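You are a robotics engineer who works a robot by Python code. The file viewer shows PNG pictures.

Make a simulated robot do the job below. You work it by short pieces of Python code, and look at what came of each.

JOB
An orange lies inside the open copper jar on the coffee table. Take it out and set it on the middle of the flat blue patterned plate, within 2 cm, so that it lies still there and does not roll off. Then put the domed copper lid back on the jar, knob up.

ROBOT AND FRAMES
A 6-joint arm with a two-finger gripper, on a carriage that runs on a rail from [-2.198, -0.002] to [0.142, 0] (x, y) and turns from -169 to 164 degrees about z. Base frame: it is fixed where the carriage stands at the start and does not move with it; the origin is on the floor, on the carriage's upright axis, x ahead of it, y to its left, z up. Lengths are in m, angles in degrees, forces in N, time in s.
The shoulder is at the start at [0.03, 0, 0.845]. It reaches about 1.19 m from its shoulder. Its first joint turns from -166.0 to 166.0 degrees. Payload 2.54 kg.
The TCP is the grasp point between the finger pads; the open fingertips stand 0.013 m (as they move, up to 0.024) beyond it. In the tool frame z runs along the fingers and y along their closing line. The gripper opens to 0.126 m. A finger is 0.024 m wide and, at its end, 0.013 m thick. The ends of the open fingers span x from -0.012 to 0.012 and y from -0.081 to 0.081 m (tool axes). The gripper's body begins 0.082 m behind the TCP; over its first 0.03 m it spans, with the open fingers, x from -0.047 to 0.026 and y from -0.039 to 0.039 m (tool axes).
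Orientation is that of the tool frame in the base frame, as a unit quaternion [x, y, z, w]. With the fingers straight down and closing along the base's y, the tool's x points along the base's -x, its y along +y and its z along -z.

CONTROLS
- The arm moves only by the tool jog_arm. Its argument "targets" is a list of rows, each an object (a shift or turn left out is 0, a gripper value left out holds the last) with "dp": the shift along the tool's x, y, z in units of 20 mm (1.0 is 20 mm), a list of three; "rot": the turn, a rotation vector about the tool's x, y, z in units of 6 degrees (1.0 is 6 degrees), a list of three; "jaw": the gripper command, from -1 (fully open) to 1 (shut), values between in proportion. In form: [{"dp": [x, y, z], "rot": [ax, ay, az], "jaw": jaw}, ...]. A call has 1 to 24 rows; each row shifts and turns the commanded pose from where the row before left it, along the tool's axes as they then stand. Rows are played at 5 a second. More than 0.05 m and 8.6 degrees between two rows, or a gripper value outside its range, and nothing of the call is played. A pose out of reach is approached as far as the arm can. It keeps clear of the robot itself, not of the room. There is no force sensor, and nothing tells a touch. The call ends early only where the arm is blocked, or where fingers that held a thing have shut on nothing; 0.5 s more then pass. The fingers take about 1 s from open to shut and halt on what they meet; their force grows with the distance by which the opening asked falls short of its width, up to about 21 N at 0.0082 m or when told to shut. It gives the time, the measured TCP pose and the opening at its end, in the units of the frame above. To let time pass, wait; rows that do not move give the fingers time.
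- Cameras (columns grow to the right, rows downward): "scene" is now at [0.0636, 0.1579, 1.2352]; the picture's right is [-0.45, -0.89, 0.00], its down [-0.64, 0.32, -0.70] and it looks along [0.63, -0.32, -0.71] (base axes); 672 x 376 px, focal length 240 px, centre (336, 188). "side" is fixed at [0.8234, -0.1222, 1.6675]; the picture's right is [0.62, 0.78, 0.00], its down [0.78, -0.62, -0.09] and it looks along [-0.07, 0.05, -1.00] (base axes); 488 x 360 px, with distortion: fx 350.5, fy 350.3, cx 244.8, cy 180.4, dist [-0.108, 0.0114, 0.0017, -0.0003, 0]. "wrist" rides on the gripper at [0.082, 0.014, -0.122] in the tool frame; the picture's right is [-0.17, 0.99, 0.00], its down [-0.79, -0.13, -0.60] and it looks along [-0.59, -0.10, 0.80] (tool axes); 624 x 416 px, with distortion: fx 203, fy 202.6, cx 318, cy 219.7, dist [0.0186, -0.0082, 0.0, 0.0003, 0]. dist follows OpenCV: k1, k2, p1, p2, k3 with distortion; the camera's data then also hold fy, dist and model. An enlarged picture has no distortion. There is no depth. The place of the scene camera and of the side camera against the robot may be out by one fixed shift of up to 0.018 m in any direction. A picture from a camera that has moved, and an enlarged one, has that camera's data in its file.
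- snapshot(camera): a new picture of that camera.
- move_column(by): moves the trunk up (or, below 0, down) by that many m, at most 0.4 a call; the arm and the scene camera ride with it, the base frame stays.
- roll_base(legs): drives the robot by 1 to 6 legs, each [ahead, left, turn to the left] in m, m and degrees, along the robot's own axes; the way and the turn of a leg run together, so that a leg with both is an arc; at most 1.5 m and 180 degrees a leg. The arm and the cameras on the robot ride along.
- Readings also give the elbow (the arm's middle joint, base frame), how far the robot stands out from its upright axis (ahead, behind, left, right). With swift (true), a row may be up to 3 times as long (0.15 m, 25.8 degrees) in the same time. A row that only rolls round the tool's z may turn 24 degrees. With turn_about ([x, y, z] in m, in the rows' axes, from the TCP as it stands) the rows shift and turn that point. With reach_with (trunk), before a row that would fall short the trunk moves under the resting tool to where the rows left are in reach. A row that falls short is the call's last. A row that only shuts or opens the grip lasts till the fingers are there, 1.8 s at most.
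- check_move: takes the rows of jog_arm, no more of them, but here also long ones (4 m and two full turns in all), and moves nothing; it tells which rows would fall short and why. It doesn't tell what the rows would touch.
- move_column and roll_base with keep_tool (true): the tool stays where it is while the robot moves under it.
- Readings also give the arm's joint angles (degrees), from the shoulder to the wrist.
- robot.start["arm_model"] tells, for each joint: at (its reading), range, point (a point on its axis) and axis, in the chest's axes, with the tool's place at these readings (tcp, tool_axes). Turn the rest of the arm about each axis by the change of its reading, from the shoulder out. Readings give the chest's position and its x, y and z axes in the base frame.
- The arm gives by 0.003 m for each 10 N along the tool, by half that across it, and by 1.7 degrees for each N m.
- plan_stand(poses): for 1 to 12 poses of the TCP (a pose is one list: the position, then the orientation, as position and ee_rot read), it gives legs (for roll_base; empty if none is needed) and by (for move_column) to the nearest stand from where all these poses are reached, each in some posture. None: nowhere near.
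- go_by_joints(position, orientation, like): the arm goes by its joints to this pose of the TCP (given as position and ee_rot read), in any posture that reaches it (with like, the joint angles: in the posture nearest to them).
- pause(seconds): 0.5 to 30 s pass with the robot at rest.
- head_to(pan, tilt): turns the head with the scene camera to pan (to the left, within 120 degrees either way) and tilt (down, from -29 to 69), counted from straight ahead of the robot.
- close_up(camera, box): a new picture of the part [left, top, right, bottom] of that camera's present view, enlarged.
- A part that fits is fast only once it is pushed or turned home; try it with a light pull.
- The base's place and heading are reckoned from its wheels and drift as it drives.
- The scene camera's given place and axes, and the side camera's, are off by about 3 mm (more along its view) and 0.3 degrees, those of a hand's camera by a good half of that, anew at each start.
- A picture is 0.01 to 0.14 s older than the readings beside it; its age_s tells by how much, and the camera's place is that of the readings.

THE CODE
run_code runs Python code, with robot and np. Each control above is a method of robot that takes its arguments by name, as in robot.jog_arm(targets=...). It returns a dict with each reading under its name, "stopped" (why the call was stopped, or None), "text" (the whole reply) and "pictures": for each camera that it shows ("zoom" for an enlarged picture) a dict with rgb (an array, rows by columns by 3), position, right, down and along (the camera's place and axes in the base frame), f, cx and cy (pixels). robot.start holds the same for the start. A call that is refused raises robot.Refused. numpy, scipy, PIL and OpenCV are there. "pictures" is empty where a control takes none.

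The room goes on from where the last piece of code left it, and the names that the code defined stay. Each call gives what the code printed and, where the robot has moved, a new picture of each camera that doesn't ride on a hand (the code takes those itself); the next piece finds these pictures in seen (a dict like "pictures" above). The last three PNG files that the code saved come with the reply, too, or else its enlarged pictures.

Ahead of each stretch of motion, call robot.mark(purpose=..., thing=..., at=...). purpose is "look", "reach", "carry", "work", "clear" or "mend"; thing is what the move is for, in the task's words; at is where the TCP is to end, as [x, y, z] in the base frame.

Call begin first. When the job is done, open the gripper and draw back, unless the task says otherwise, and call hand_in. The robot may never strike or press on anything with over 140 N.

Request:
begin()

```text
The code runs in /workdir/runs/start0.
time_s: 0.0
position: [0.4991, 0.0409, 0.9433]
ee_rot: [0.0, 1.0, 0.001, 0.0]
grip_width: 0.1252
joint angles: [-5.0, -3.4, 0.0, 105.8, 0.0, 90.0, 5.0]
elbow: [0.0052, -0.0022, 1.2922]
trunk travel left (down, up): [-0.065, 0.425]
robot x, y, heading: [-0.001, 0.002, 0.1]
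stands out: [0.546, 2.428, 0.3, 0.238]
chest position: [0.0006, 0.0006, 0.8446]
chest axes: [[1.0, 0.0, 0.0], [0.0, 1.0, 0.0], [0.0, 0.0, 1.0]]
head pan, tilt: [-26.7, 45.5]
at 0 s; pictures: scene, side
```

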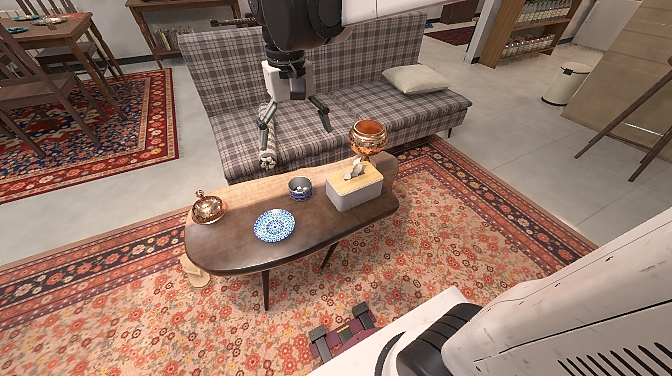

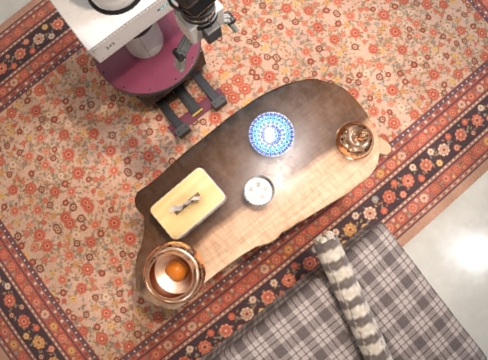

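```python
import numpy as np, cv2
from PIL import Image
print(robot.start.keys())
print(robot.start['arm_model'])
for k,p in robot.start['pictures'].items():
    print(k,{a:b for a,b in p.items() if a!='rgb'})
Z={}
def zoom(name,cam,box):
    r=robot.close_up(camera=cam,box=box)
    p=r['pictures']['zoom']; Z[name]=p
    Image.fromarray(p['rgb']).save(name+'.png')
    print(name,p['rgb'].shape,{a:b for a,b in p.items() if a!='rgb'})
    return p
zoom('sc_jar','scene',[325,105,415,195])
zoom('sc_lid','scene',[178,178,238,238])
zoom('sc_plate','scene',[240,170,330,260])
```

```text
dict_keys(['stopped', 'text', 'time_s', 'position', 'ee_rot', 'grip_width', 'joint angles', 'elbow', 'trunk travel left (down, up)', 'robot x, y, heading', 'stands out', 'chest position', 'chest axes', 'head pan, tilt', 'pictures', 'arm_model'])
{'at': [-5.02, -3.4, 0.0, 105.79, 0.01, 89.99, 5.02], 'range': [[-164.0, 164.0], [-52.0, 84.0], [0.0, 0.0], [28.0, 167.0], [-164.0, 164.0], [-115.0, 115.0], [-172.0, 172.0]], 'point': [[0.03, 0.0, -0.178], [0.03, 0.0, 0.0], [0.0221, -0.0007, 0.1339], [0.0036, -0.0023, 0.4464], [0.3993, 0.0324, 0.3341], [0.4989, 0.0412, 0.3341], [0.4989, 0.0412, 0.2691]], 'axis': [[0.0, 0.0, -1.0], [0.0, 0.0, 0.0], [0.0, 0.0, 0.0], [0.0, 0.0, 0.0], [0.9962, 0.0875, 0.0], [-0.0875, 0.9962, 0.0001], [0.0002, 0.0001, -1.0]], 'slides': [False, False, False, False, False, False, False], 'tcp': [0.4989, 0.0412, 0.0984], 'tool_axes': [[-1.0, 0.0, -0.0002], [0.0, 1.0, 0.0001], [0.0002, 0.0001, -1.0]]}
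scene {'position': array([0.0636, 0.1579, 1.2352]), 'right': array([-0.4492, -0.8934,  0.    ]), 'down': array([-0.6369,  0.3202, -0.7013]), 'along': array([ 0.6266, -0.315 , -0.7128]), 'f': 240.1, 'cx': 336.0, 'cy': 188.0, 'age_s': 0.131}
wrist {'position': array([0.4164, 0.0539, 1.0658]), 'right': array([0.1657, 0.9862, 0.    ]), 'down': array([ 0.7908, -0.1329,  0.5974]), 'along': array([ 0.5892, -0.0989, -0.8019]), 'f': 203.0, 'cx': 318.0, 'cy': 219.7, 'fy': 202.6, 'dist': array([ 0.0186, -0.0082,  0.    ,  0.0003,  0.    ]), 'model': 'radial', 'age_s': 0.105}
side {'position': array([ 0.8234, -0.1222,  1.6675]), 'right': array([0.6214, 0.7835, 0.    ]), 'down': array([ 0.7806, -0.6191, -0.0862]), 'along': array([-0.0675,  0.0536, -0.9963]), 'f': 350.5, 'cx': 244.8, 'cy': 180.4, 'fy': 350.3, 'dist': array([-0.108 ,  0.0114,  0.0017, -0.0003,  0.    ]), 'model': 'radial', 'age_s': 0.109}
sc_jar (376, 672, 3) {'position': array([0.0636, 0.1579, 1.2352]), 'right': array([-0.4492, -0.8934,  0.    ]), 'down': array([-0.6369,  0.3202, -0.7013]), 'along': array([ 0.6266, -0.315 , -0.7128]), 'f': 1003.1, 'cx': 194.0, 'cy': 346.8, 'age_s': 0.131}
sc_lid (376, 672, 3) {'position': array([0.0636, 0.1579, 1.2352]), 'right': array([-0.4492, -0.8934,  0.    ]), 'down': array([-0.6369,  0.3202, -0.7013]), 'along': array([ 0.6266, -0.315 , -0.7128]), 'f': 1504.6, 'cx': 1138.1, 'cy': 62.7, 'age_s': 0.131}
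sc_plate (376, 672, 3) {'position': array([0.0636, 0.1579, 1.2352]), 'right': array([-0.4492, -0.8934,  0.    ]), 'down': array([-0.6369,  0.3202, -0.7013]), 'along': array([ 0.6266, -0.315 , -0.7128]), 'f': 1003.1, 'cx': 549.1, 'cy': 75.2, 'age_s': 0.131}
at 0 s; pictures: sc_jar.png, sc_lid.png, sc_plate.png
```

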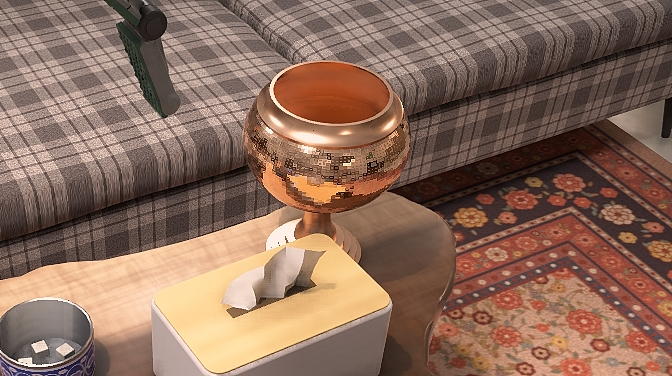

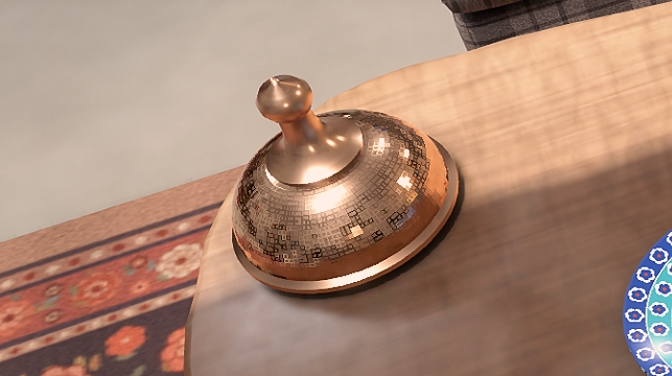

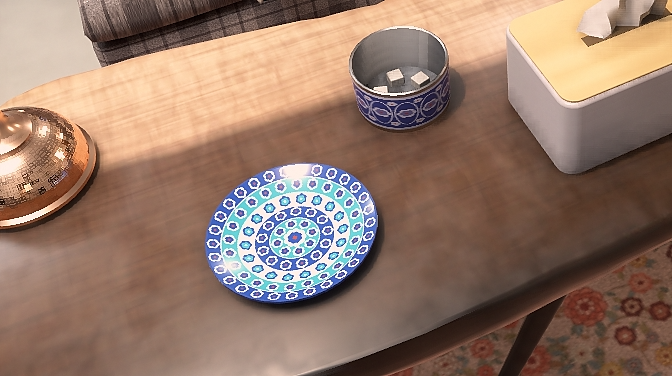

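```python
zoom('sd_jar','side',[135,235,215,315])
zoom('sd_lid','side',[325,110,385,170])
zoom('sd_plate','side',[242,104,302,164])
```

```text
sd_jar (360, 488, 3) {'position': array([ 0.8234, -0.1222,  1.6675]), 'right': array([0.6214, 0.7835, 0.    ]), 'down': array([ 0.7806, -0.6191, -0.0862]), 'along': array([-0.0675,  0.0536, -0.9963]), 'f': 1514.2, 'cx': 551.8, 'cy': -236.9, 'age_s': 0.109}
sd_lid (360, 488, 3) {'position': array([ 0.8234, -0.1222,  1.6675]), 'right': array([0.6214, 0.7835, 0.    ]), 'down': array([ 0.7806, -0.6191, -0.0862]), 'along': array([-0.0675,  0.0536, -0.9963]), 'f': 2042.4, 'cx': -409.4, 'cy': 420.6, 'age_s': 0.109}
sd_plate (360, 488, 3) {'position': array([ 0.8234, -0.1222,  1.6675]), 'right': array([0.6214, 0.7835, 0.    ]), 'down': array([ 0.7806, -0.6191, -0.0862]), 'along': array([-0.0675,  0.0536, -0.9963]), 'f': 2072.5, 'cx': 81.4, 'cy': 456.5, 'age_s': 0.109}
at 0 s; pictures: sd_jar.png, sd_lid.png, sd_plate.png
```

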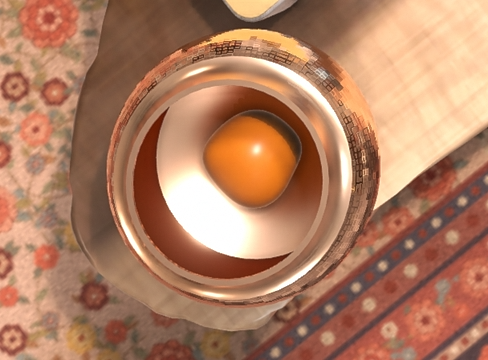

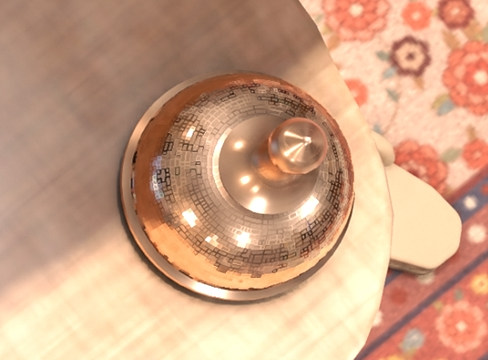

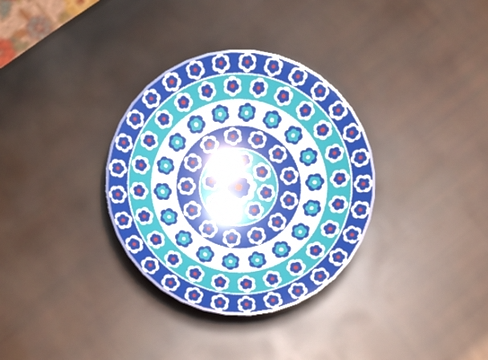

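```python
r=robot.snapshot(camera='wrist'); W0=r['pictures']['wrist']; Image.fromarray(W0['rgb']).resize((1248,832),Image.LANCZOS).save('w0.png')
print(r['text'])
zoom('sc_jar2','scene',[338,112,400,174])
```

```text
taken
sc_jar2 (376, 672, 3) {'position': array([0.0636, 0.1579, 1.2352]), 'right': array([-0.4492, -0.8934,  0.    ]), 'down': array([-0.6369,  0.3202, -0.7013]), 'along': array([ 0.6266, -0.315 , -0.7128]), 'f': 1456.1, 'cx': 135.9, 'cy': 460.9, 'age_s': 0.131}
at 0 s; pictures: w0.png, sc_jar2.png
```

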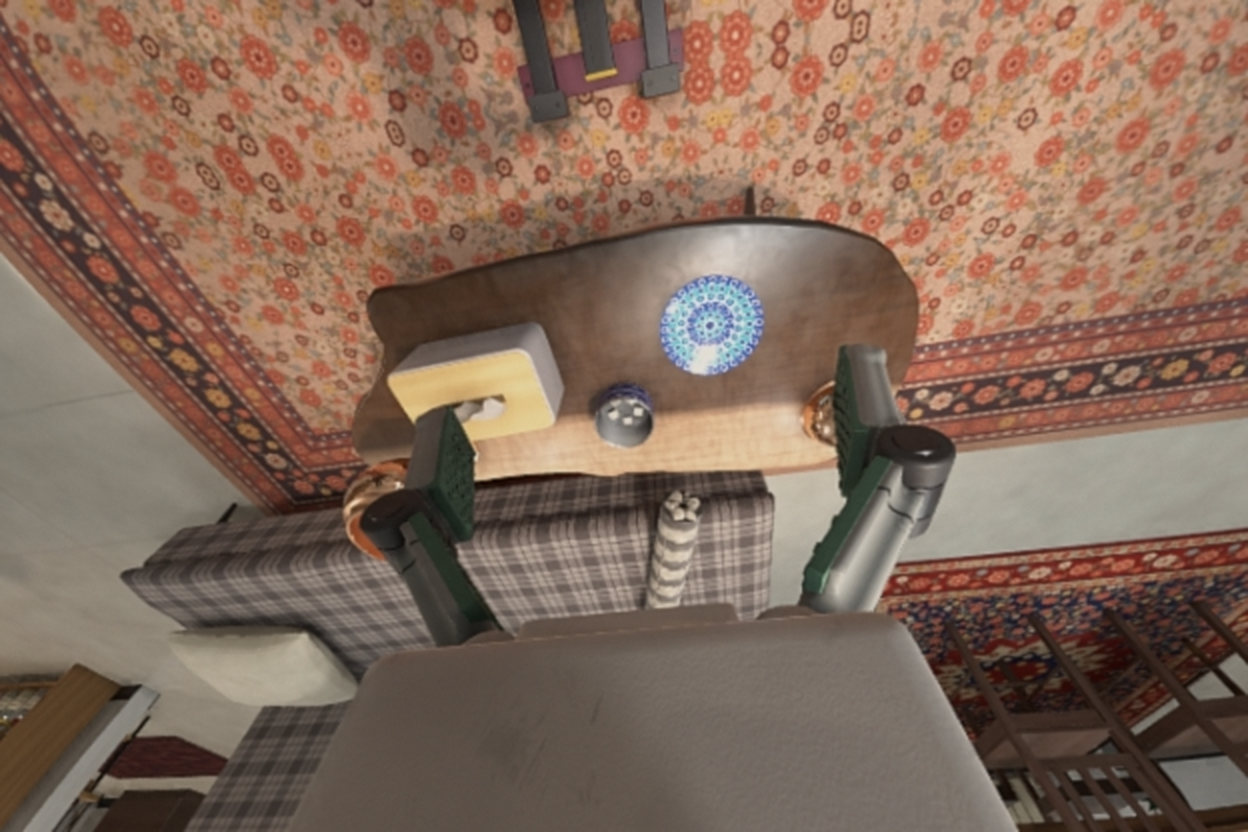

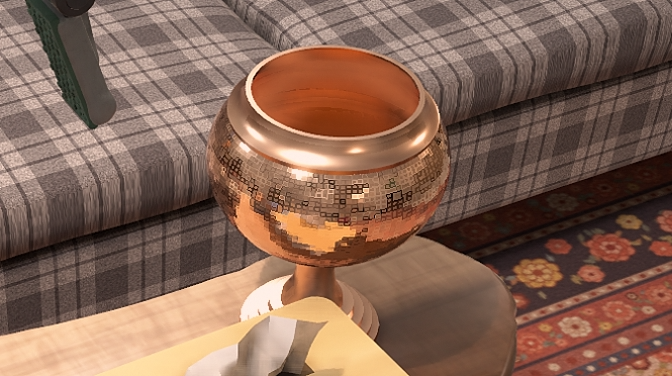

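```python
from scipy.optimize import least_squares
from scipy.spatial.transform import Rotation as Rot, Slerp
def ray(p,u,v):
    fy=p.get('fy',p['f'])
    if 'dist' in p and p['dist'] is not None:
        K=np.array([[p['f'],0,p['cx']],[0,fy,p['cy']],[0,0,1.]])
        x,y=cv2.undistortPoints(np.array([[[u,v]]],float),K,np.array(p['dist'],float))[0,0]
    else:
        x,y=(u-p['cx'])/p['f'],(v-p['cy'])/fy
    d=x*np.array(p['right'])+y*np.array(p['down'])+np.array(p['along'])
    return np.array(p['position'],float),d/np.linalg.norm(d)
def proj(p,P):
    P=np.atleast_2d(P)-np.array(p['position']); 
    x=P@p['right']/(P@p['along']); y=P@p['down']/(P@p['along'])
    if 'dist' in p and p['dist'] is not None:
        k1,k2,p1,p2,k3=p['dist']; r2=x*x+y*y; s=1+k1*r2+k2*r2**2+k3*r2**3
        x,y=x*s+2*p1*x*y+p2*(r2+2*x*x), y*s+p1*(r2+2*y*y)+2*p2*x*y
    return np.stack([p['cx']+p['f']*x,p['cy']+p.get('fy',p['f'])*y],-1)
def tri(*obs):
    A=np.zeros((3,3));b=np.zeros(3);rs=[ray(*o) for o in obs]
    for o,d in rs:
        M=np.eye(3)-np.outer(d,d);A+=M;b+=M@o
    X=np.linalg.solve(A,b)
    return X.round(4),[round(float(np.linalg.norm(np.cross(X-o,d))),4) for o,d in rs]
def onz(p,u,v,z):
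    o,d=ray(p,u,v);return o+d*(z-o[2])/d[2]
print('plate',tri((Z['sc_plate'],295,238),(Z['sd_plate'],239,186)))
print('knob',tri((Z['sc_lid'],274,79),(Z['sd_lid'],304,141)))
print('jar rim',tri((Z['sc_jar2'],335,91),(Z['sd_jar'],228,181)))
print('plate w',tri((Z['sc_plate'],295,238),(W0,355,162.5)),tri((Z['sd_plate'],239,186),(W0,355,162.5)))
zoom('w_plate','wrist',[290,130,400,230])
zoom('sd_bowl','side',[230,160,290,220])
zoom('sc_bowl','scene',[270,160,332,222])
```

```text
plate (array([0.6723, 0.1208, 0.4444]), [0.0021, 0.0021])
knob (array([0.8714, 0.3404, 0.5706]), [0.0033, 0.0033])
jar rim (array([ 0.8396, -0.3994,  0.6642]), [0.0032, 0.0032])
plate w (array([0.6632, 0.1255, 0.4591]), [0.0024, 0.0024]) (array([0.6716, 0.125 , 0.4387]), [0.0051, 0.0051])
w_plate (414, 624, 3) {'position': array([0.4164, 0.0539, 1.0658]), 'right': array([0.1657, 0.9862, 0.    ]), 'down': array([ 0.7908, -0.1329,  0.5974]), 'along': array([ 0.5892, -0.0989, -0.8019]), 'f': 841.2, 'cx': 200.5, 'cy': 370.9, 'age_s': 0.105}
sd_bowl (360, 488, 3) {'position': array([ 0.8234, -0.1222,  1.6675]), 'right': array([0.6214, 0.7835, 0.    ]), 'down': array([ 0.7806, -0.6191, -0.0862]), 'along': array([-0.0675,  0.0536, -0.9963]), 'f': 2094.1, 'cx': 152.8, 'cy': 122.1, 'age_s': 0.109}
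sc_bowl (376, 672, 3) {'position': array([0.0636, 0.1579, 1.2352]), 'right': array([-0.4492, -0.8934,  0.    ]), 'down': array([-0.6369,  0.3202, -0.7013]), 'along': array([ 0.6266, -0.315 , -0.7128]), 'f': 1456.1, 'cx': 548.3, 'cy': 169.8, 'age_s': 0.131}
at 0 s; pictures: w_plate.png, sd_bowl.png, sc_bowl.png
```

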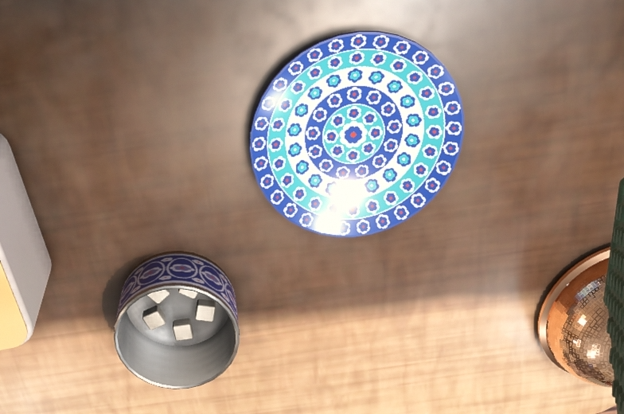

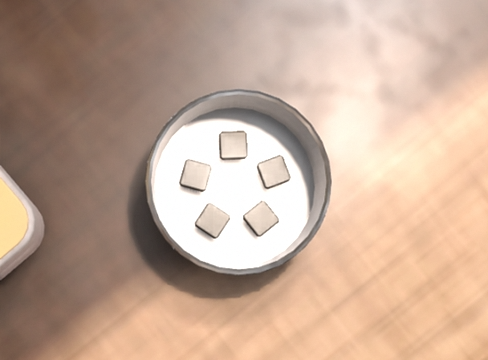

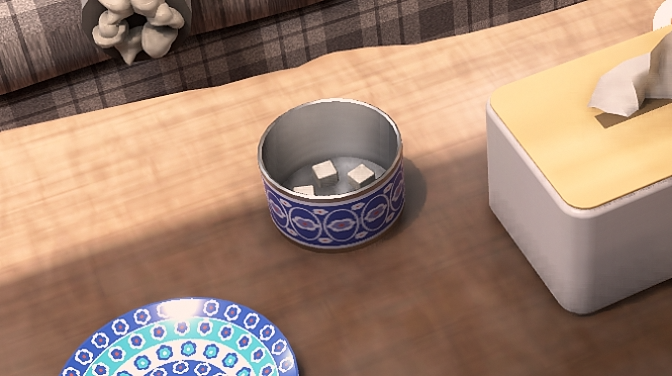

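```python
zoom('sc_grip','scene',[245,50,345,160])
zoom('sd_jar2','side',[146,243,206,303])
zoom('sd_grip','side',[160,0,250,80])
for n in ['sc_grip','sd_jar2','sd_grip']:
    a=Z[n]['rgb']; Image.fromarray(a).resize((a.shape[1]*2,a.shape[0]*2),Image.LANCZOS).save(n+'.png')
```

```text
sc_grip (376, 672, 3) {'position': array([0.0636, 0.1579, 1.2352]), 'right': array([-0.4492, -0.8934,  0.    ]), 'down': array([-0.6369,  0.3202, -0.7013]), 'along': array([ 0.6266, -0.315 , -0.7128]), 'f': 820.7, 'cx': 476.1, 'cy': 471.7, 'age_s': 0.131}
sd_jar2 (360, 488, 3) {'position': array([ 0.8234, -0.1222,  1.6675]), 'right': array([0.6214, 0.7835, 0.    ]), 'down': array([ 0.7806, -0.6191, -0.0862]), 'along': array([-0.0675,  0.0536, -0.9963]), 'f': 2024.7, 'cx': 647.8, 'cy': -363.3, 'age_s': 0.109}
sd_grip (360, 488, 3) {'position': array([ 0.8234, -0.1222,  1.6675]), 'right': array([0.6214, 0.7835, 0.    ]), 'down': array([ 0.7806, -0.6191, -0.0862]), 'along': array([-0.0675,  0.0536, -0.9963]), 'f': 1459.1, 'cx': 416.2, 'cy': 782.1, 'age_s': 0.109}
at 0 s; pictures: sc_grip.png, sd_jar2.png, sd_grip.png
```

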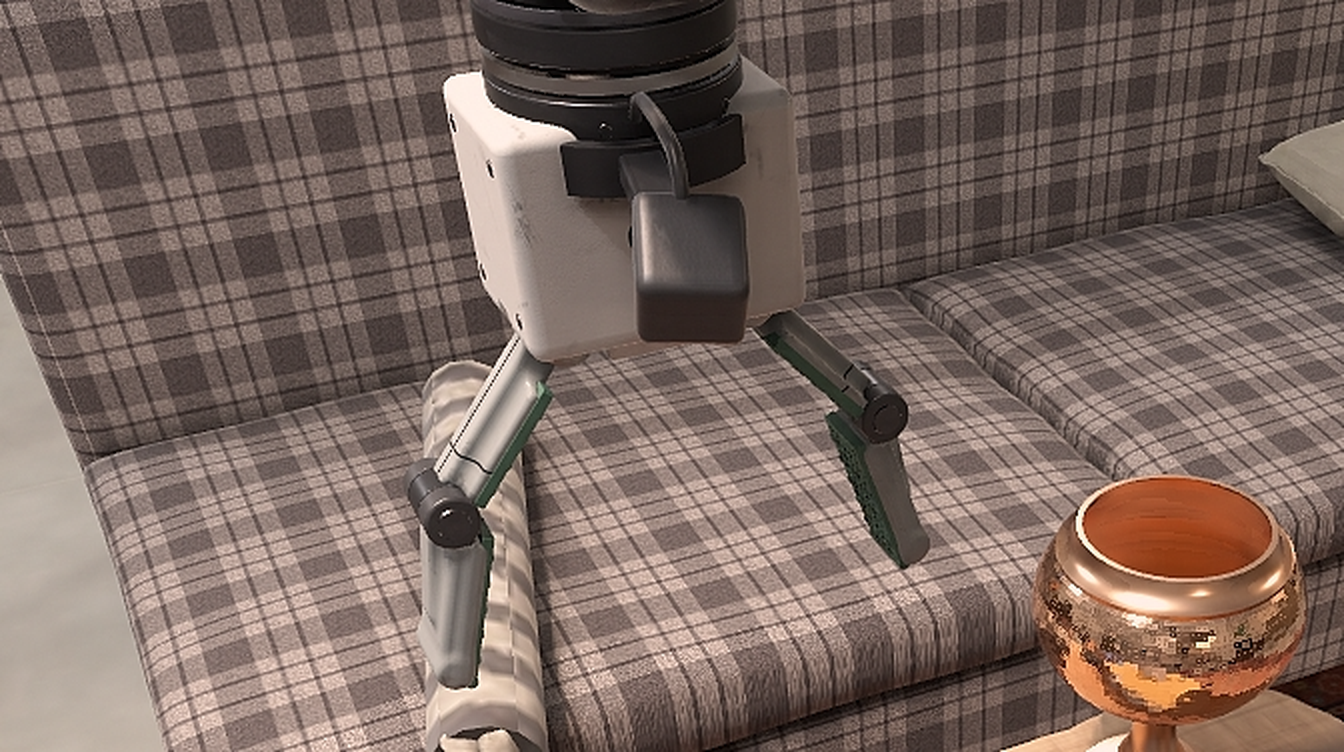

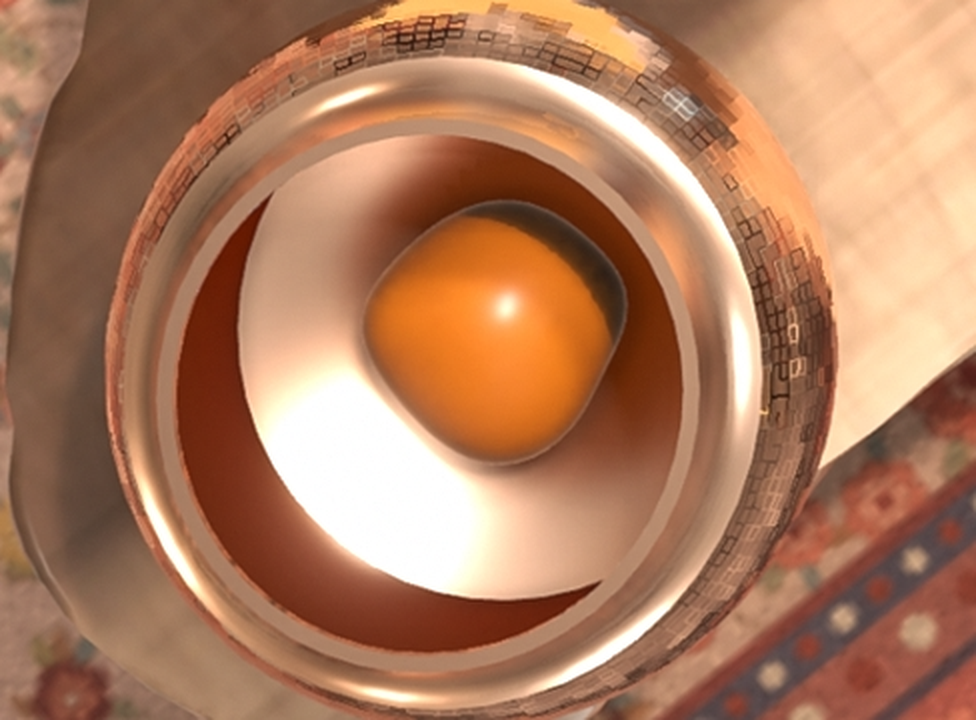

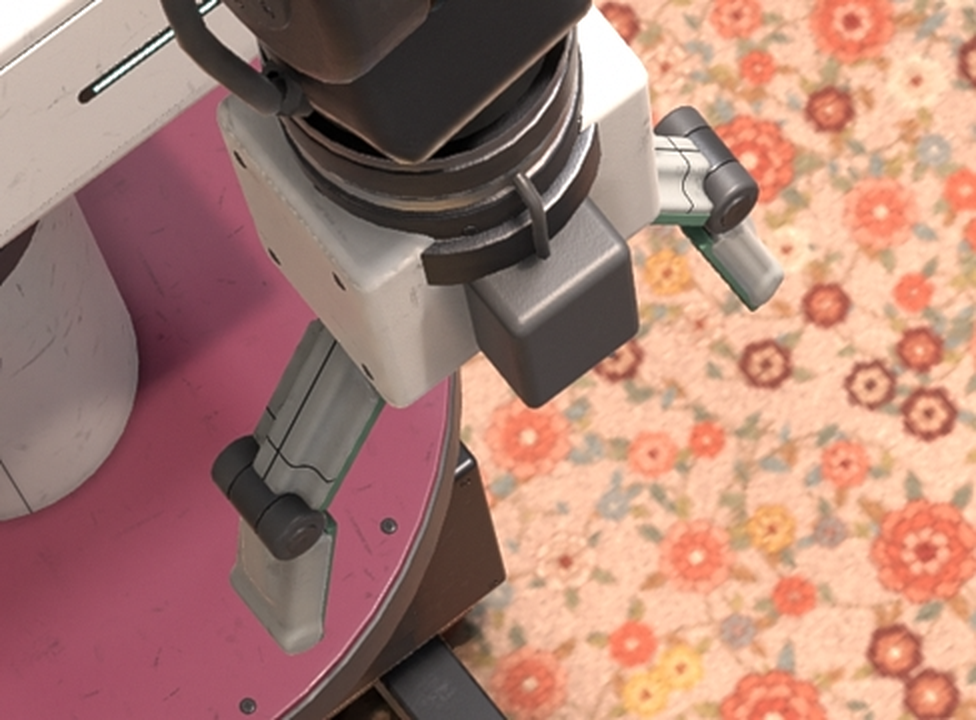

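```python
def fitcirc(p,pts,z):
    P=np.array([onz(p,u,v,z)[:2] for u,v in pts])
    f=lambda a:np.linalg.norm(P-a[:2],axis=1)-a[2]
    s=least_squares(f,np.r_[P.mean(0),0.05]); return s.x.round(4),np.abs(s.fun).max().round(4)
rim_sd=np.array([(177,400),(192,300),(272,193),(350,146),(430,134),(520,153),(610,220),(668,310),(683,400),(665,495),(603,581),(520,636),(420,652),(320,625),(240,565),(192,480)])/2
floor_sd=np.array([(272,193),(248,250),(238,320),(250,410),(290,490),(350,555),(430,590),(510,600),(600,582)])/2
rim_sc=[(251,85),(262,66),(290,52),(325,47),(370,55),(403,73),(420,98),(408,120),(380,133),(345,137),(300,129),(268,111)]
for z in [0.65,0.655,0.66,0.665,0.67,0.675]:
    print(z,fitcirc(Z['sd_jar2'],rim_sd,z),fitcirc(Z['sc_jar2'],rim_sc,z))
for z in [0.53,0.54,0.55,0.56,0.57,0.58,0.59,0.60]:
    print(z,'floor',fitcirc(Z['sd_jar2'],floor_sd,z),'orange',onz(Z['sd_jar2'],496/2,331/2,z+0.03).round(4))
# gripper knuckles
print('knuckle +y (tool +x end)',tri((Z['sc_grip'],451/2,521/2),(W0,917/2,443/2)))
print('knuckle -y (tool +x end)',tri((Z['sc_grip'],886/2,417/2),(W0,385/2,511/2)))
im=Z['sc_jar2']['rgb'].copy(); im=cv2.resize(im,None,fx=2,fy=2,interpolation=cv2.INTER_CUBIC)
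for u,v in rim_sc: cv2.circle(im,(int(u*2),int(v*2)),2,(0,255,0),-1)
Image.fromarray(im).save('o.png')
zoom('w_fl','wrist',[150,180,290,330]);zoom('w_fr','wrist',[370,160,510,310])
```

```text
0.65 (array([ 0.8387, -0.4065,  0.0623]), np.float64(0.0018)) (array([ 0.86  , -0.4102,  0.0624]), np.float64(0.0028))
0.655 (array([ 0.8386, -0.4051,  0.062 ]), np.float64(0.0017)) (array([ 0.8532, -0.4054,  0.0618]), np.float64(0.0028))
0.66 (array([ 0.8385, -0.4037,  0.0617]), np.float64(0.0017)) (array([ 0.8464, -0.4005,  0.0613]), np.float64(0.0027))
0.665 (array([ 0.8384, -0.4023,  0.0614]), np.float64(0.0017)) (array([ 0.8396, -0.3957,  0.0608]), np.float64(0.0027))
0.67 (array([ 0.8384, -0.4009,  0.0611]), np.float64(0.0017)) (array([ 0.8328, -0.3908,  0.0602]), np.float64(0.0027))
0.675 (array([ 0.8383, -0.3996,  0.0608]), np.float64(0.0017)) (array([ 0.8259, -0.3859,  0.0597]), np.float64(0.0027))
0.53 floor (array([ 0.839 , -0.4118,  0.0746]), np.float64(0.0008)) orange [ 0.8383 -0.4079  0.56  ]
0.54 floor (array([ 0.8389, -0.4093,  0.0739]), np.float64(0.0008)) orange [ 0.8381 -0.4053  0.57  ]
0.55 floor (array([ 0.8388, -0.4067,  0.0733]), np.float64(0.0007)) orange [ 0.838  -0.4027  0.58  ]
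0.56 floor (array([ 0.8386, -0.4042,  0.0726]), np.float64(0.0007)) orange [ 0.8379 -0.4001  0.59  ]
0.57 floor (array([ 0.8385, -0.4017,  0.072 ]), np.float64(0.0007)) orange [ 0.8377 -0.3976  0.6   ]
0.58 floor (array([ 0.8383, -0.3991,  0.0713]), np.float64(0.0007)) orange [ 0.8376 -0.395   0.61  ]
0.59 floor (array([ 0.8382, -0.3966,  0.0707]), np.float64(0.0007)) orange [ 0.8375 -0.3924  0.62  ]
0.6 floor (array([ 0.8381, -0.394 ,  0.07  ]), np.float64(0.0007)) orange [ 0.8373 -0.3898  0.63  ]
knuckle +y (tool +x end) (array([0.4762, 0.1025, 0.9985]), [0.0001, 0.0001])
knuckle -y (tool +x end) (array([ 0.4891, -0.0318,  0.9879]), [0.0031, 0.0031])
w_fl (414, 624, 3) {'position': array([0.4164, 0.0539, 1.0658]), 'right': array([0.1657, 0.9862, 0.    ]), 'down': array([ 0.7908, -0.1329,  0.5974]), 'along': array([ 0.5892, -0.0989, -0.8019]), 'f': 561.1, 'cx': 580.6, 'cy': 109.8, 'age_s': 0.105}
w_fr (414, 624, 3) {'position': array([0.4164, 0.0539, 1.0658]), 'right': array([0.1657, 0.9862, 0.    ]), 'down': array([ 0.7908, -0.1329,  0.5974]), 'along': array([ 0.5892, -0.0989, -0.8019]), 'f': 561.1, 'cx': -22.1, 'cy': 164.8, 'age_s': 0.105}
at 0 s; pictures: o.png, w_fl.png, w_fr.png
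```

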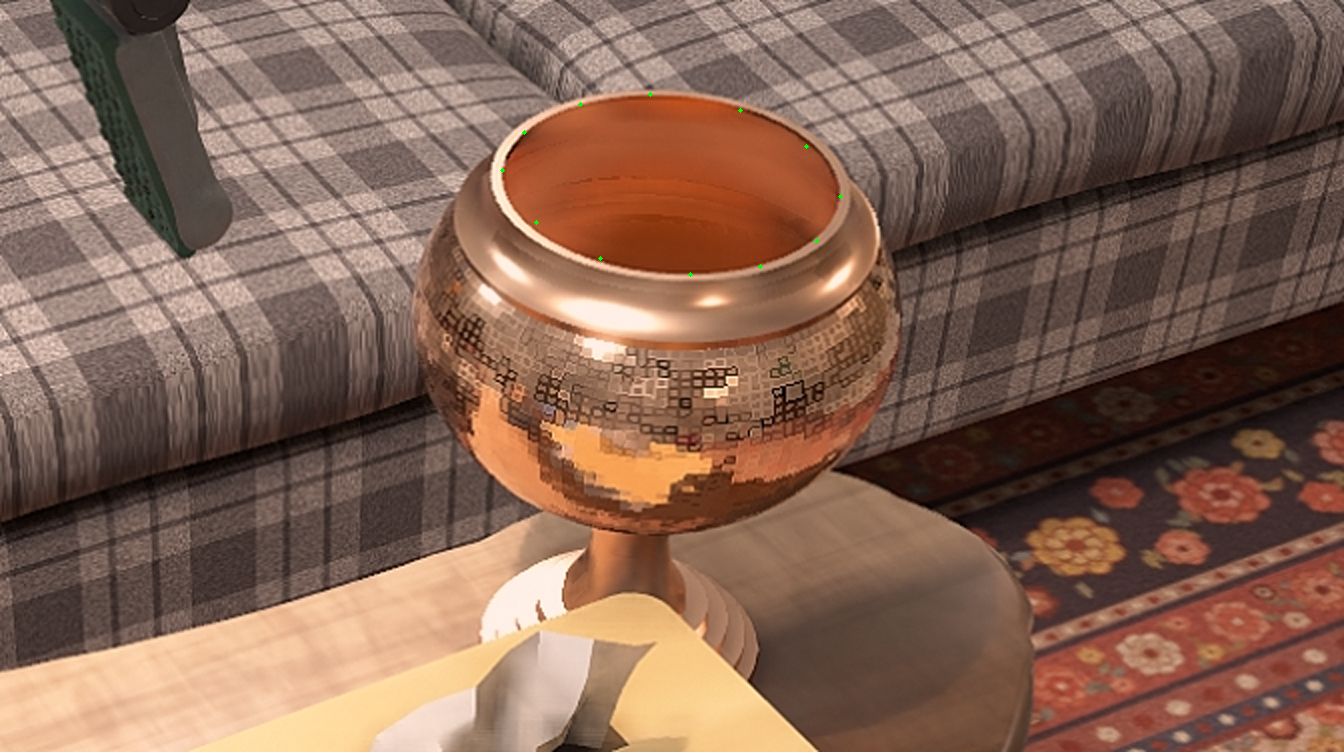

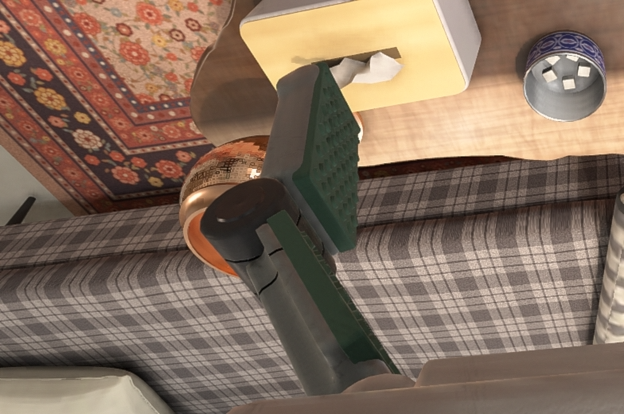

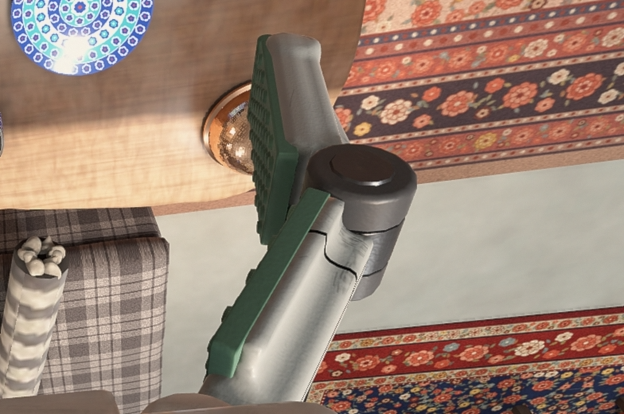

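```python
def big(name,box,s=4,out=None,p=None):
    a=(Z[name] if p is None else p)['rgb']; l,t,r,b=box
    im=cv2.resize(a[t:b,l:r],None,fx=s,fy=s,interpolation=cv2.INTER_CUBIC)
    Image.fromarray(im).save((out or name)+'_big.png')
org=np.array([(364,325),(370,293),(395,260),(430,226),(465,206),(500,199),(535,205),(575,228),(610,260),(626,295),(624,330),(605,375),(578,420),(545,452),(505,465),(465,460),(430,438),(395,398),(372,360)])/2
o,d0=ray(Z['sd_jar2'],248,165.5); C=onz(Z['sd_jar2'],248,165.5,0.595)
P=[]
for u,v in org:
    o,d=ray(Z['sd_jar2'],u,v); P.append(o+d*((C-o)@d0)/(d@d0)-C)
P=np.array(P); ex=np.array([1,0,0.]);ex-=d0*(ex@d0);ex/=np.linalg.norm(ex);ey=np.cross(ex,d0)
print(ey)
for a in range(0,180,10):
    n=np.cos(np.radians(a))*ex+np.sin(np.radians(a))*ey; print(a,round(np.ptp(P@n),4),end='; ')
R0=Rot.from_quat([0,1,0,0])
def Ryaw(a): return Rot.from_euler('z',a,degrees=True)*R0
poses=[[0.84,-0.40,0.59,*Ryaw(-10).as_quat()],[0.84,-0.40,0.84,*Ryaw(-10).as_quat()],[0.67,0.12,0.47,*Ryaw(0).as_quat()],[0.87,0.34,0.55,*Ryaw(0).as_quat()],[0.87,0.34,0.7,*Ryaw(0).as_quat()]]
print(robot.plan_stand(poses=[[float(x) for x in p] for p in poses]))
```

```text
[ 4.33680869e-19  9.68303866e-01 -2.49775145e-01]
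0 0.0643; 10 0.0631; 20 0.0632; 30 0.0645; 40 0.066; 50 0.0665; 60 0.067; 70 0.0659; 80 0.0643; 90 0.0632; 100 0.0626; 110 0.0631; 120 0.0652; 130 0.0658; 140 0.0669; 150 0.0668; 160 0.0662; 170 0.0654; {'stopped': None, 'text': 'legs: [[0.0739, 0.0001, 0.0]]\nby: 0.0', 'legs': [[0.0739, 0.0001, 0.0]], 'by': 0.0, 'pictures': {}}
at 0 s; pictures: scene, side
```

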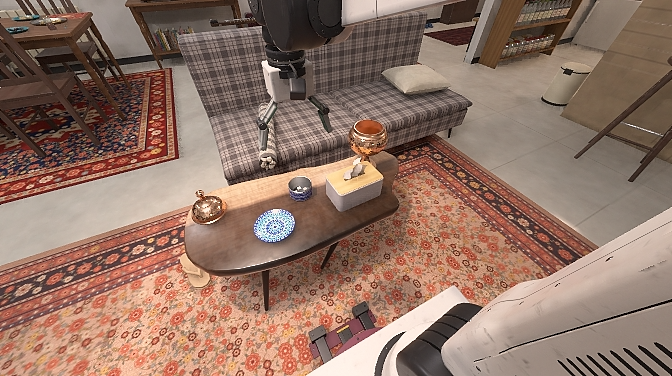

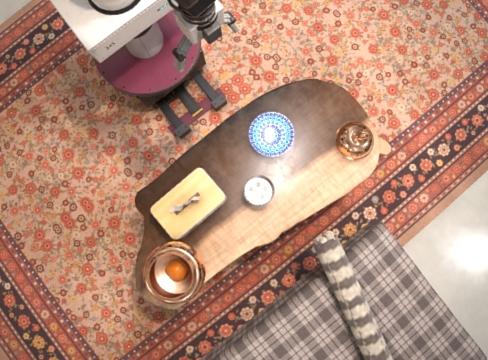

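```python
T0=np.array(robot.start['position']); Rs=Rot.from_quat(robot.start['ee_rot'])
def adj(p,sh,rv=(0,0,0)):
    q=dict(p); R=Rot.from_rotvec(rv); q['position']=np.array(p['position'])+sh
    for k in ['right','down','along']: q[k]=R.apply(p[k])
    return q
def res(x):
    a,b,c=x[:3]; sh=x[3:6]; e1=x[6:12]; e2=x[12:18]; e3=x[18:24]; pts=x[24:].reshape(-1,3)
    sc=lambda n:adj(Z[n],sh+e1[:3],e1[3:]); sd=lambda n:adj(Z[n],sh+e2[:3],e2[3:]); w=lambda n:adj(Z[n],e3[:3],e3[3:])
    K=lambda sx,sy:T0+Rs.apply([sx*a,sy*b,c])
    ob=[(w('w_fr'),K(1,1),(363,167)),(w('w_fl'),K(1,-1),(240,201)),(sc('sc_grip'),K(1,1),(225.5,260.5)),(sc('sc_grip'),K(1,-1),(442.5,208)),
        (sd('sd_grip'),K(-1,-1),(149,268.5)),(sd('sd_grip'),K(-1,1),(367.5,104)),
        (w('w_plate'),pts[0],(353,134)),(sc('sc_plate'),pts[0],(295,238)),(sd('sd_plate'),pts[0],(239,186)),
        (sc('sc_lid'),pts[1],(274,79)),(sd('sd_lid'),pts[1],(304,141)),
        (sc('sc_jar2'),pts[2],(335.5,90.5)),(sd('sd_jar2'),pts[2],(215,196)),
        (w('w_plate'),pts[3],(182,331)),(sc('sc_bowl'),pts[3],(324,169)),(sd('sd_bowl'),pts[3],(261,218)),
        (w('w_plate'),pts[4],(153.5,320)),(sc('sc_bowl'),pts[4],(361,173)),(sd('sd_bowl'),pts[4],(212.5,220))]
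    r=[(proj(p,X)[0]-uv)/1.5 for p,X,uv in ob]
    return np.r_[np.concatenate(r),sh/0.01,e1[:3]/0.002,e1[3:]/0.0035,e2[:3]/0.002,e2[3:]/0.0035,e3[:3]/0.0012,e3[3:]/0.002]
x0=np.r_[0.015,0.07,-0.04,np.zeros(21),[0.67,0.12,0.44,0.87,0.34,0.57,0.84,-0.4,0.66,0.8,-0.05,0.46,0.8,-0.06,0.46]]
s=least_squares(res,x0); np.set_printoptions(suppress=True,precision=4,linewidth=150)
print(s.x[:6],s.x[6:24].reshape(3,6),s.x[24:].reshape(-1,3),s.fun[:38].round(1),sep='\n')
print(np.sqrt(np.diag(np.linalg.inv(s.jac.T@s.jac)))[[0,1,2,3,4,5,24,25,26,30,31,32]])
BA0=s.x
```

```text
[ 0.0141  0.0662 -0.0467  0.0056  0.0061 -0.004 ]
[[-0.0008 -0.0003  0.0001  0.0001  0.004  -0.0023]
 [ 0.001   0.0006 -0.0003  0.0014 -0.001   0.0005]
 [ 0.0016 -0.0015  0.0001 -0.0009 -0.0019  0.0002]]
[[ 0.6784  0.1281  0.4328]
 [ 0.8789  0.3482  0.5607]
 [ 0.8464 -0.396   0.6535]
 [ 0.8316 -0.0337  0.4429]
 [ 0.815  -0.0567  0.4435]]
[-0.3 -0.2  0.   0.3 -0.5 -0.1  0.6 -0.2  0.4  0.2 -0.   0.  -0.2  0.3 -0.7  0.3 -0.4  0.   0.5  0.   0.4 -0.3  0.1 -0.   0.  -0.   0.3  0.4  0.2
  0.2 -0.1 -0.   0.   0.1 -0.2  0.1 -0.2  0.1]
[0.0011 0.0005 0.0014 0.0024 0.0018 0.0027 0.0018 0.0012 0.0053 0.0022 0.0025 0.004 ]
at 0 s; pictures: none, as the robot has not moved
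```

```python
S={'r':robot.start}
def jaw_for(w): return float(np.clip(1-w/0.063,-1,1))
def pose(): return np.array(S['r']['position'],float),Rot.from_quat(S['r']['ee_rot'])
def rows_from(Ps,Rl,jaws=None):
    p,R=pose(); rows=[]
    for i,(q,Q) in enumerate(zip(Ps,Rl)):
        row={'dp':[float(x) for x in R.inv().apply(q-p)/0.02],'rot':[float(x) for x in (R.inv()*Q).as_rotvec(degrees=True)/6]}
        if jaws is not None and jaws[i] is not None: row['jaw']=float(jaws[i])
        rows.append(row); p,R=q,Q
    return rows
def path(wps,Rend,n,blend=0.05,rot_span=(0,1)):
    p,R=pose(); W=[p]+[np.array(w,float) for w in wps]; pts=[W[0]]
    for i in range(1,len(W)-1):
        a,b,c=W[i-1],W[i],W[i+1]; la,lc=np.linalg.norm(a-b),np.linalg.norm(c-b)
        A=b+(a-b)/la*min(blend,la*0.5); Cc=b+(c-b)/lc*min(blend,lc*0.5)
        for t in np.linspace(0,1,12): pts.append((1-t)**2*A+2*t*(1-t)*b+t*t*Cc)
    pts.append(W[-1]); pts=np.array(pts); L=np.r_[0,np.cumsum(np.linalg.norm(np.diff(pts,axis=0),axis=1)+1e-9)]
    t=(np.arange(n)+0.5)/n; v=np.minimum(1,np.minimum(t,1-t)/0.25); s=np.cumsum(v)/v.sum()
    Ps=np.stack([np.interp(s*L[-1],L,pts[:,k]) for k in range(3)],1)
    sl=Slerp([0,1],Rot.concatenate([R,Rend])); u=np.clip((s-rot_span[0])/(rot_span[1]-rot_span[0]),0,1)
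    return Ps,[sl(x) for x in u]
def show(r):
    S['r']=r
    R=Rot.from_quat(r['ee_rot'])
    print('stopped',r['stopped'],'t',r['time_s'],'pos',r['position'],'rot vs down',(R*R0.inv()).as_rotvec(degrees=True).round(2),'grip',r['grip_width'],'joints',r.get('joint angles'),'base',r.get('robot x, y, heading'),'chest',r.get('chest position'))
def jog(rows,**k):
    r=robot.jog_arm(targets=rows,**k); show(r); return r
def snap(name,cam='wrist',s=2):
    p=robot.snapshot(camera=cam)['pictures'][cam]; Z[name]=p
    Image.fromarray(cv2.resize(p['rgb'],None,fx=s,fy=s,interpolation=cv2.INTER_CUBIC)).save(name+'.png'); return p
robot.mark(purpose='reach',thing='orange',at=[0.846,-0.396,0.60])
r=robot.roll_base(legs=[[0.12,0,0]]); show(r)
snap('w1'); zoom('w1_plate','wrist',[280,80,420,200])
Ps,Rl=path([[0.846,-0.396,0.80],[0.846,-0.396,0.745]],Ryaw(10),20)
rows=rows_from(Ps,Rl,[jaw_for(0.126+(0.078-0.126)*min(1,(i+1)/10)) for i in range(20)])
print(robot.check_move(targets=rows)['text'])
```

```text
stopped None t 1.1 pos [0.6229, 0.0405, 0.9421] rot vs down [0.   0.11 0.  ] grip 0.1252 joints [-5.0, -3.3, 0.0, 105.8, 0.0, 90.1, 5.0] base [0.1227, -0.0012, -0.2] chest [0.1231, -0.0003, 0.8447]
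w1_plate (414, 624, 3) {'position': array([0.5409, 0.0535, 1.0646]), 'right': array([0.1693, 0.9856, 0.0004]), 'down': array([ 0.7924, -0.1363,  0.5945]), 'along': array([ 0.586 , -0.1004, -0.804 ]), 'f': 704.2, 'cx': 201.6, 'cy': 481.8, 'age_s': 0.123}
every row is in reach
at 1 s; pictures: scene, side, w1.png, w1_plate.png
```

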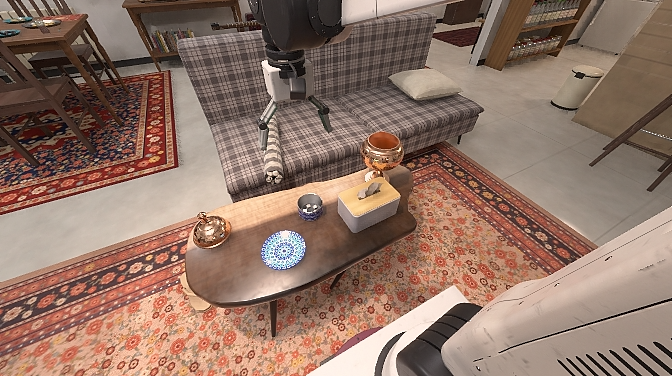

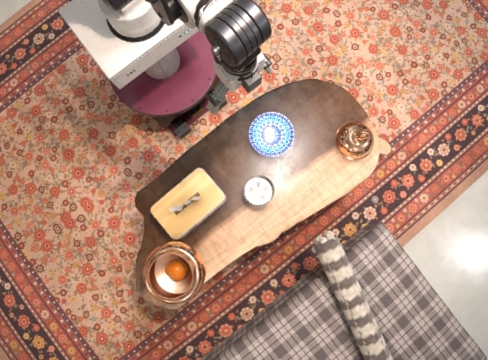

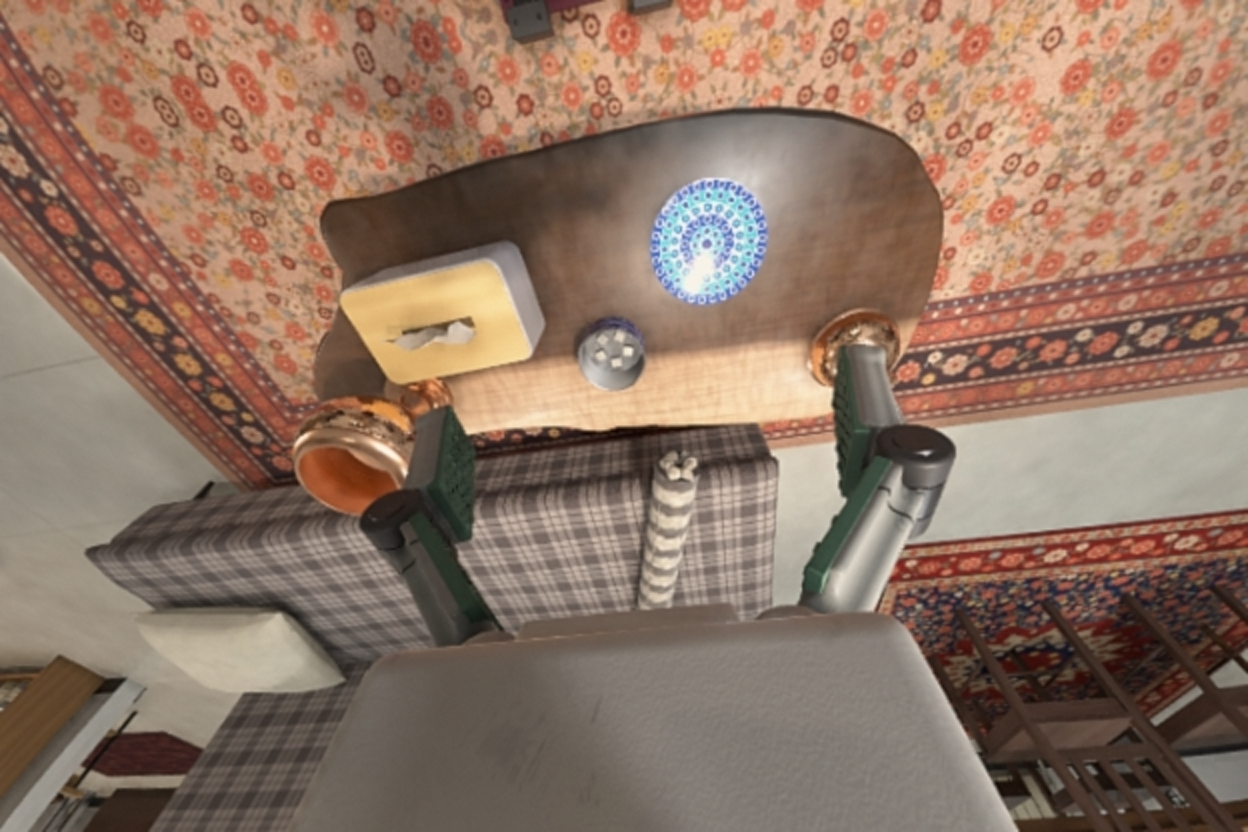

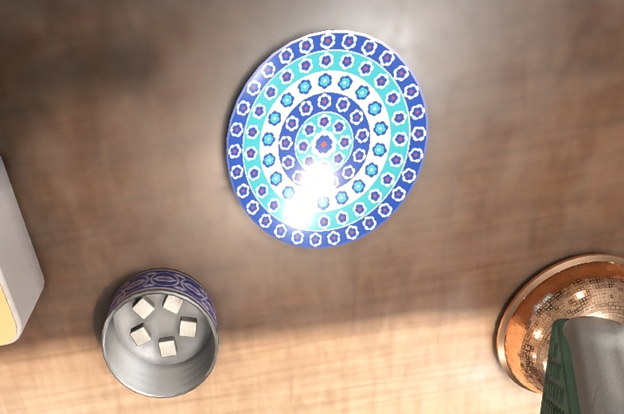

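```python
import io,contextlib
def qz(name,cam,box,s=1):
    with contextlib.redirect_stdout(io.StringIO()): p=zoom(name,cam,box)
    if s!=1: Image.fromarray(cv2.resize(p['rgb'],None,fx=s,fy=s,interpolation=cv2.INTER_CUBIC)).save(name+'.png')
    return p
qz('sc1_lid','scene',[180,198,242,260]);qz('sc1_plate','scene',[252,219,314,281]);qz('sc1_jar','scene',[350,122,414,186])
r=jog(rows)
snap('w2'); qz('sc2','scene',[335,70,445,180],2); qz('sd2','side',[115,215,235,335],2)
```

```text
stopped None t 5.6 pos [0.8451, -0.3985, 0.7446] rot vs down [0.11 0.   9.76] grip 0.0767 joints [29.8, 46.4, 0.0, 114.7, 0.1, 90.1, -39.7] base [0.1226, -0.0012, -0.2] chest [0.1223, -0.0002, 0.8457]
at 6 s; pictures: scene, side, w2.png, sc2.png, sd2.png
```

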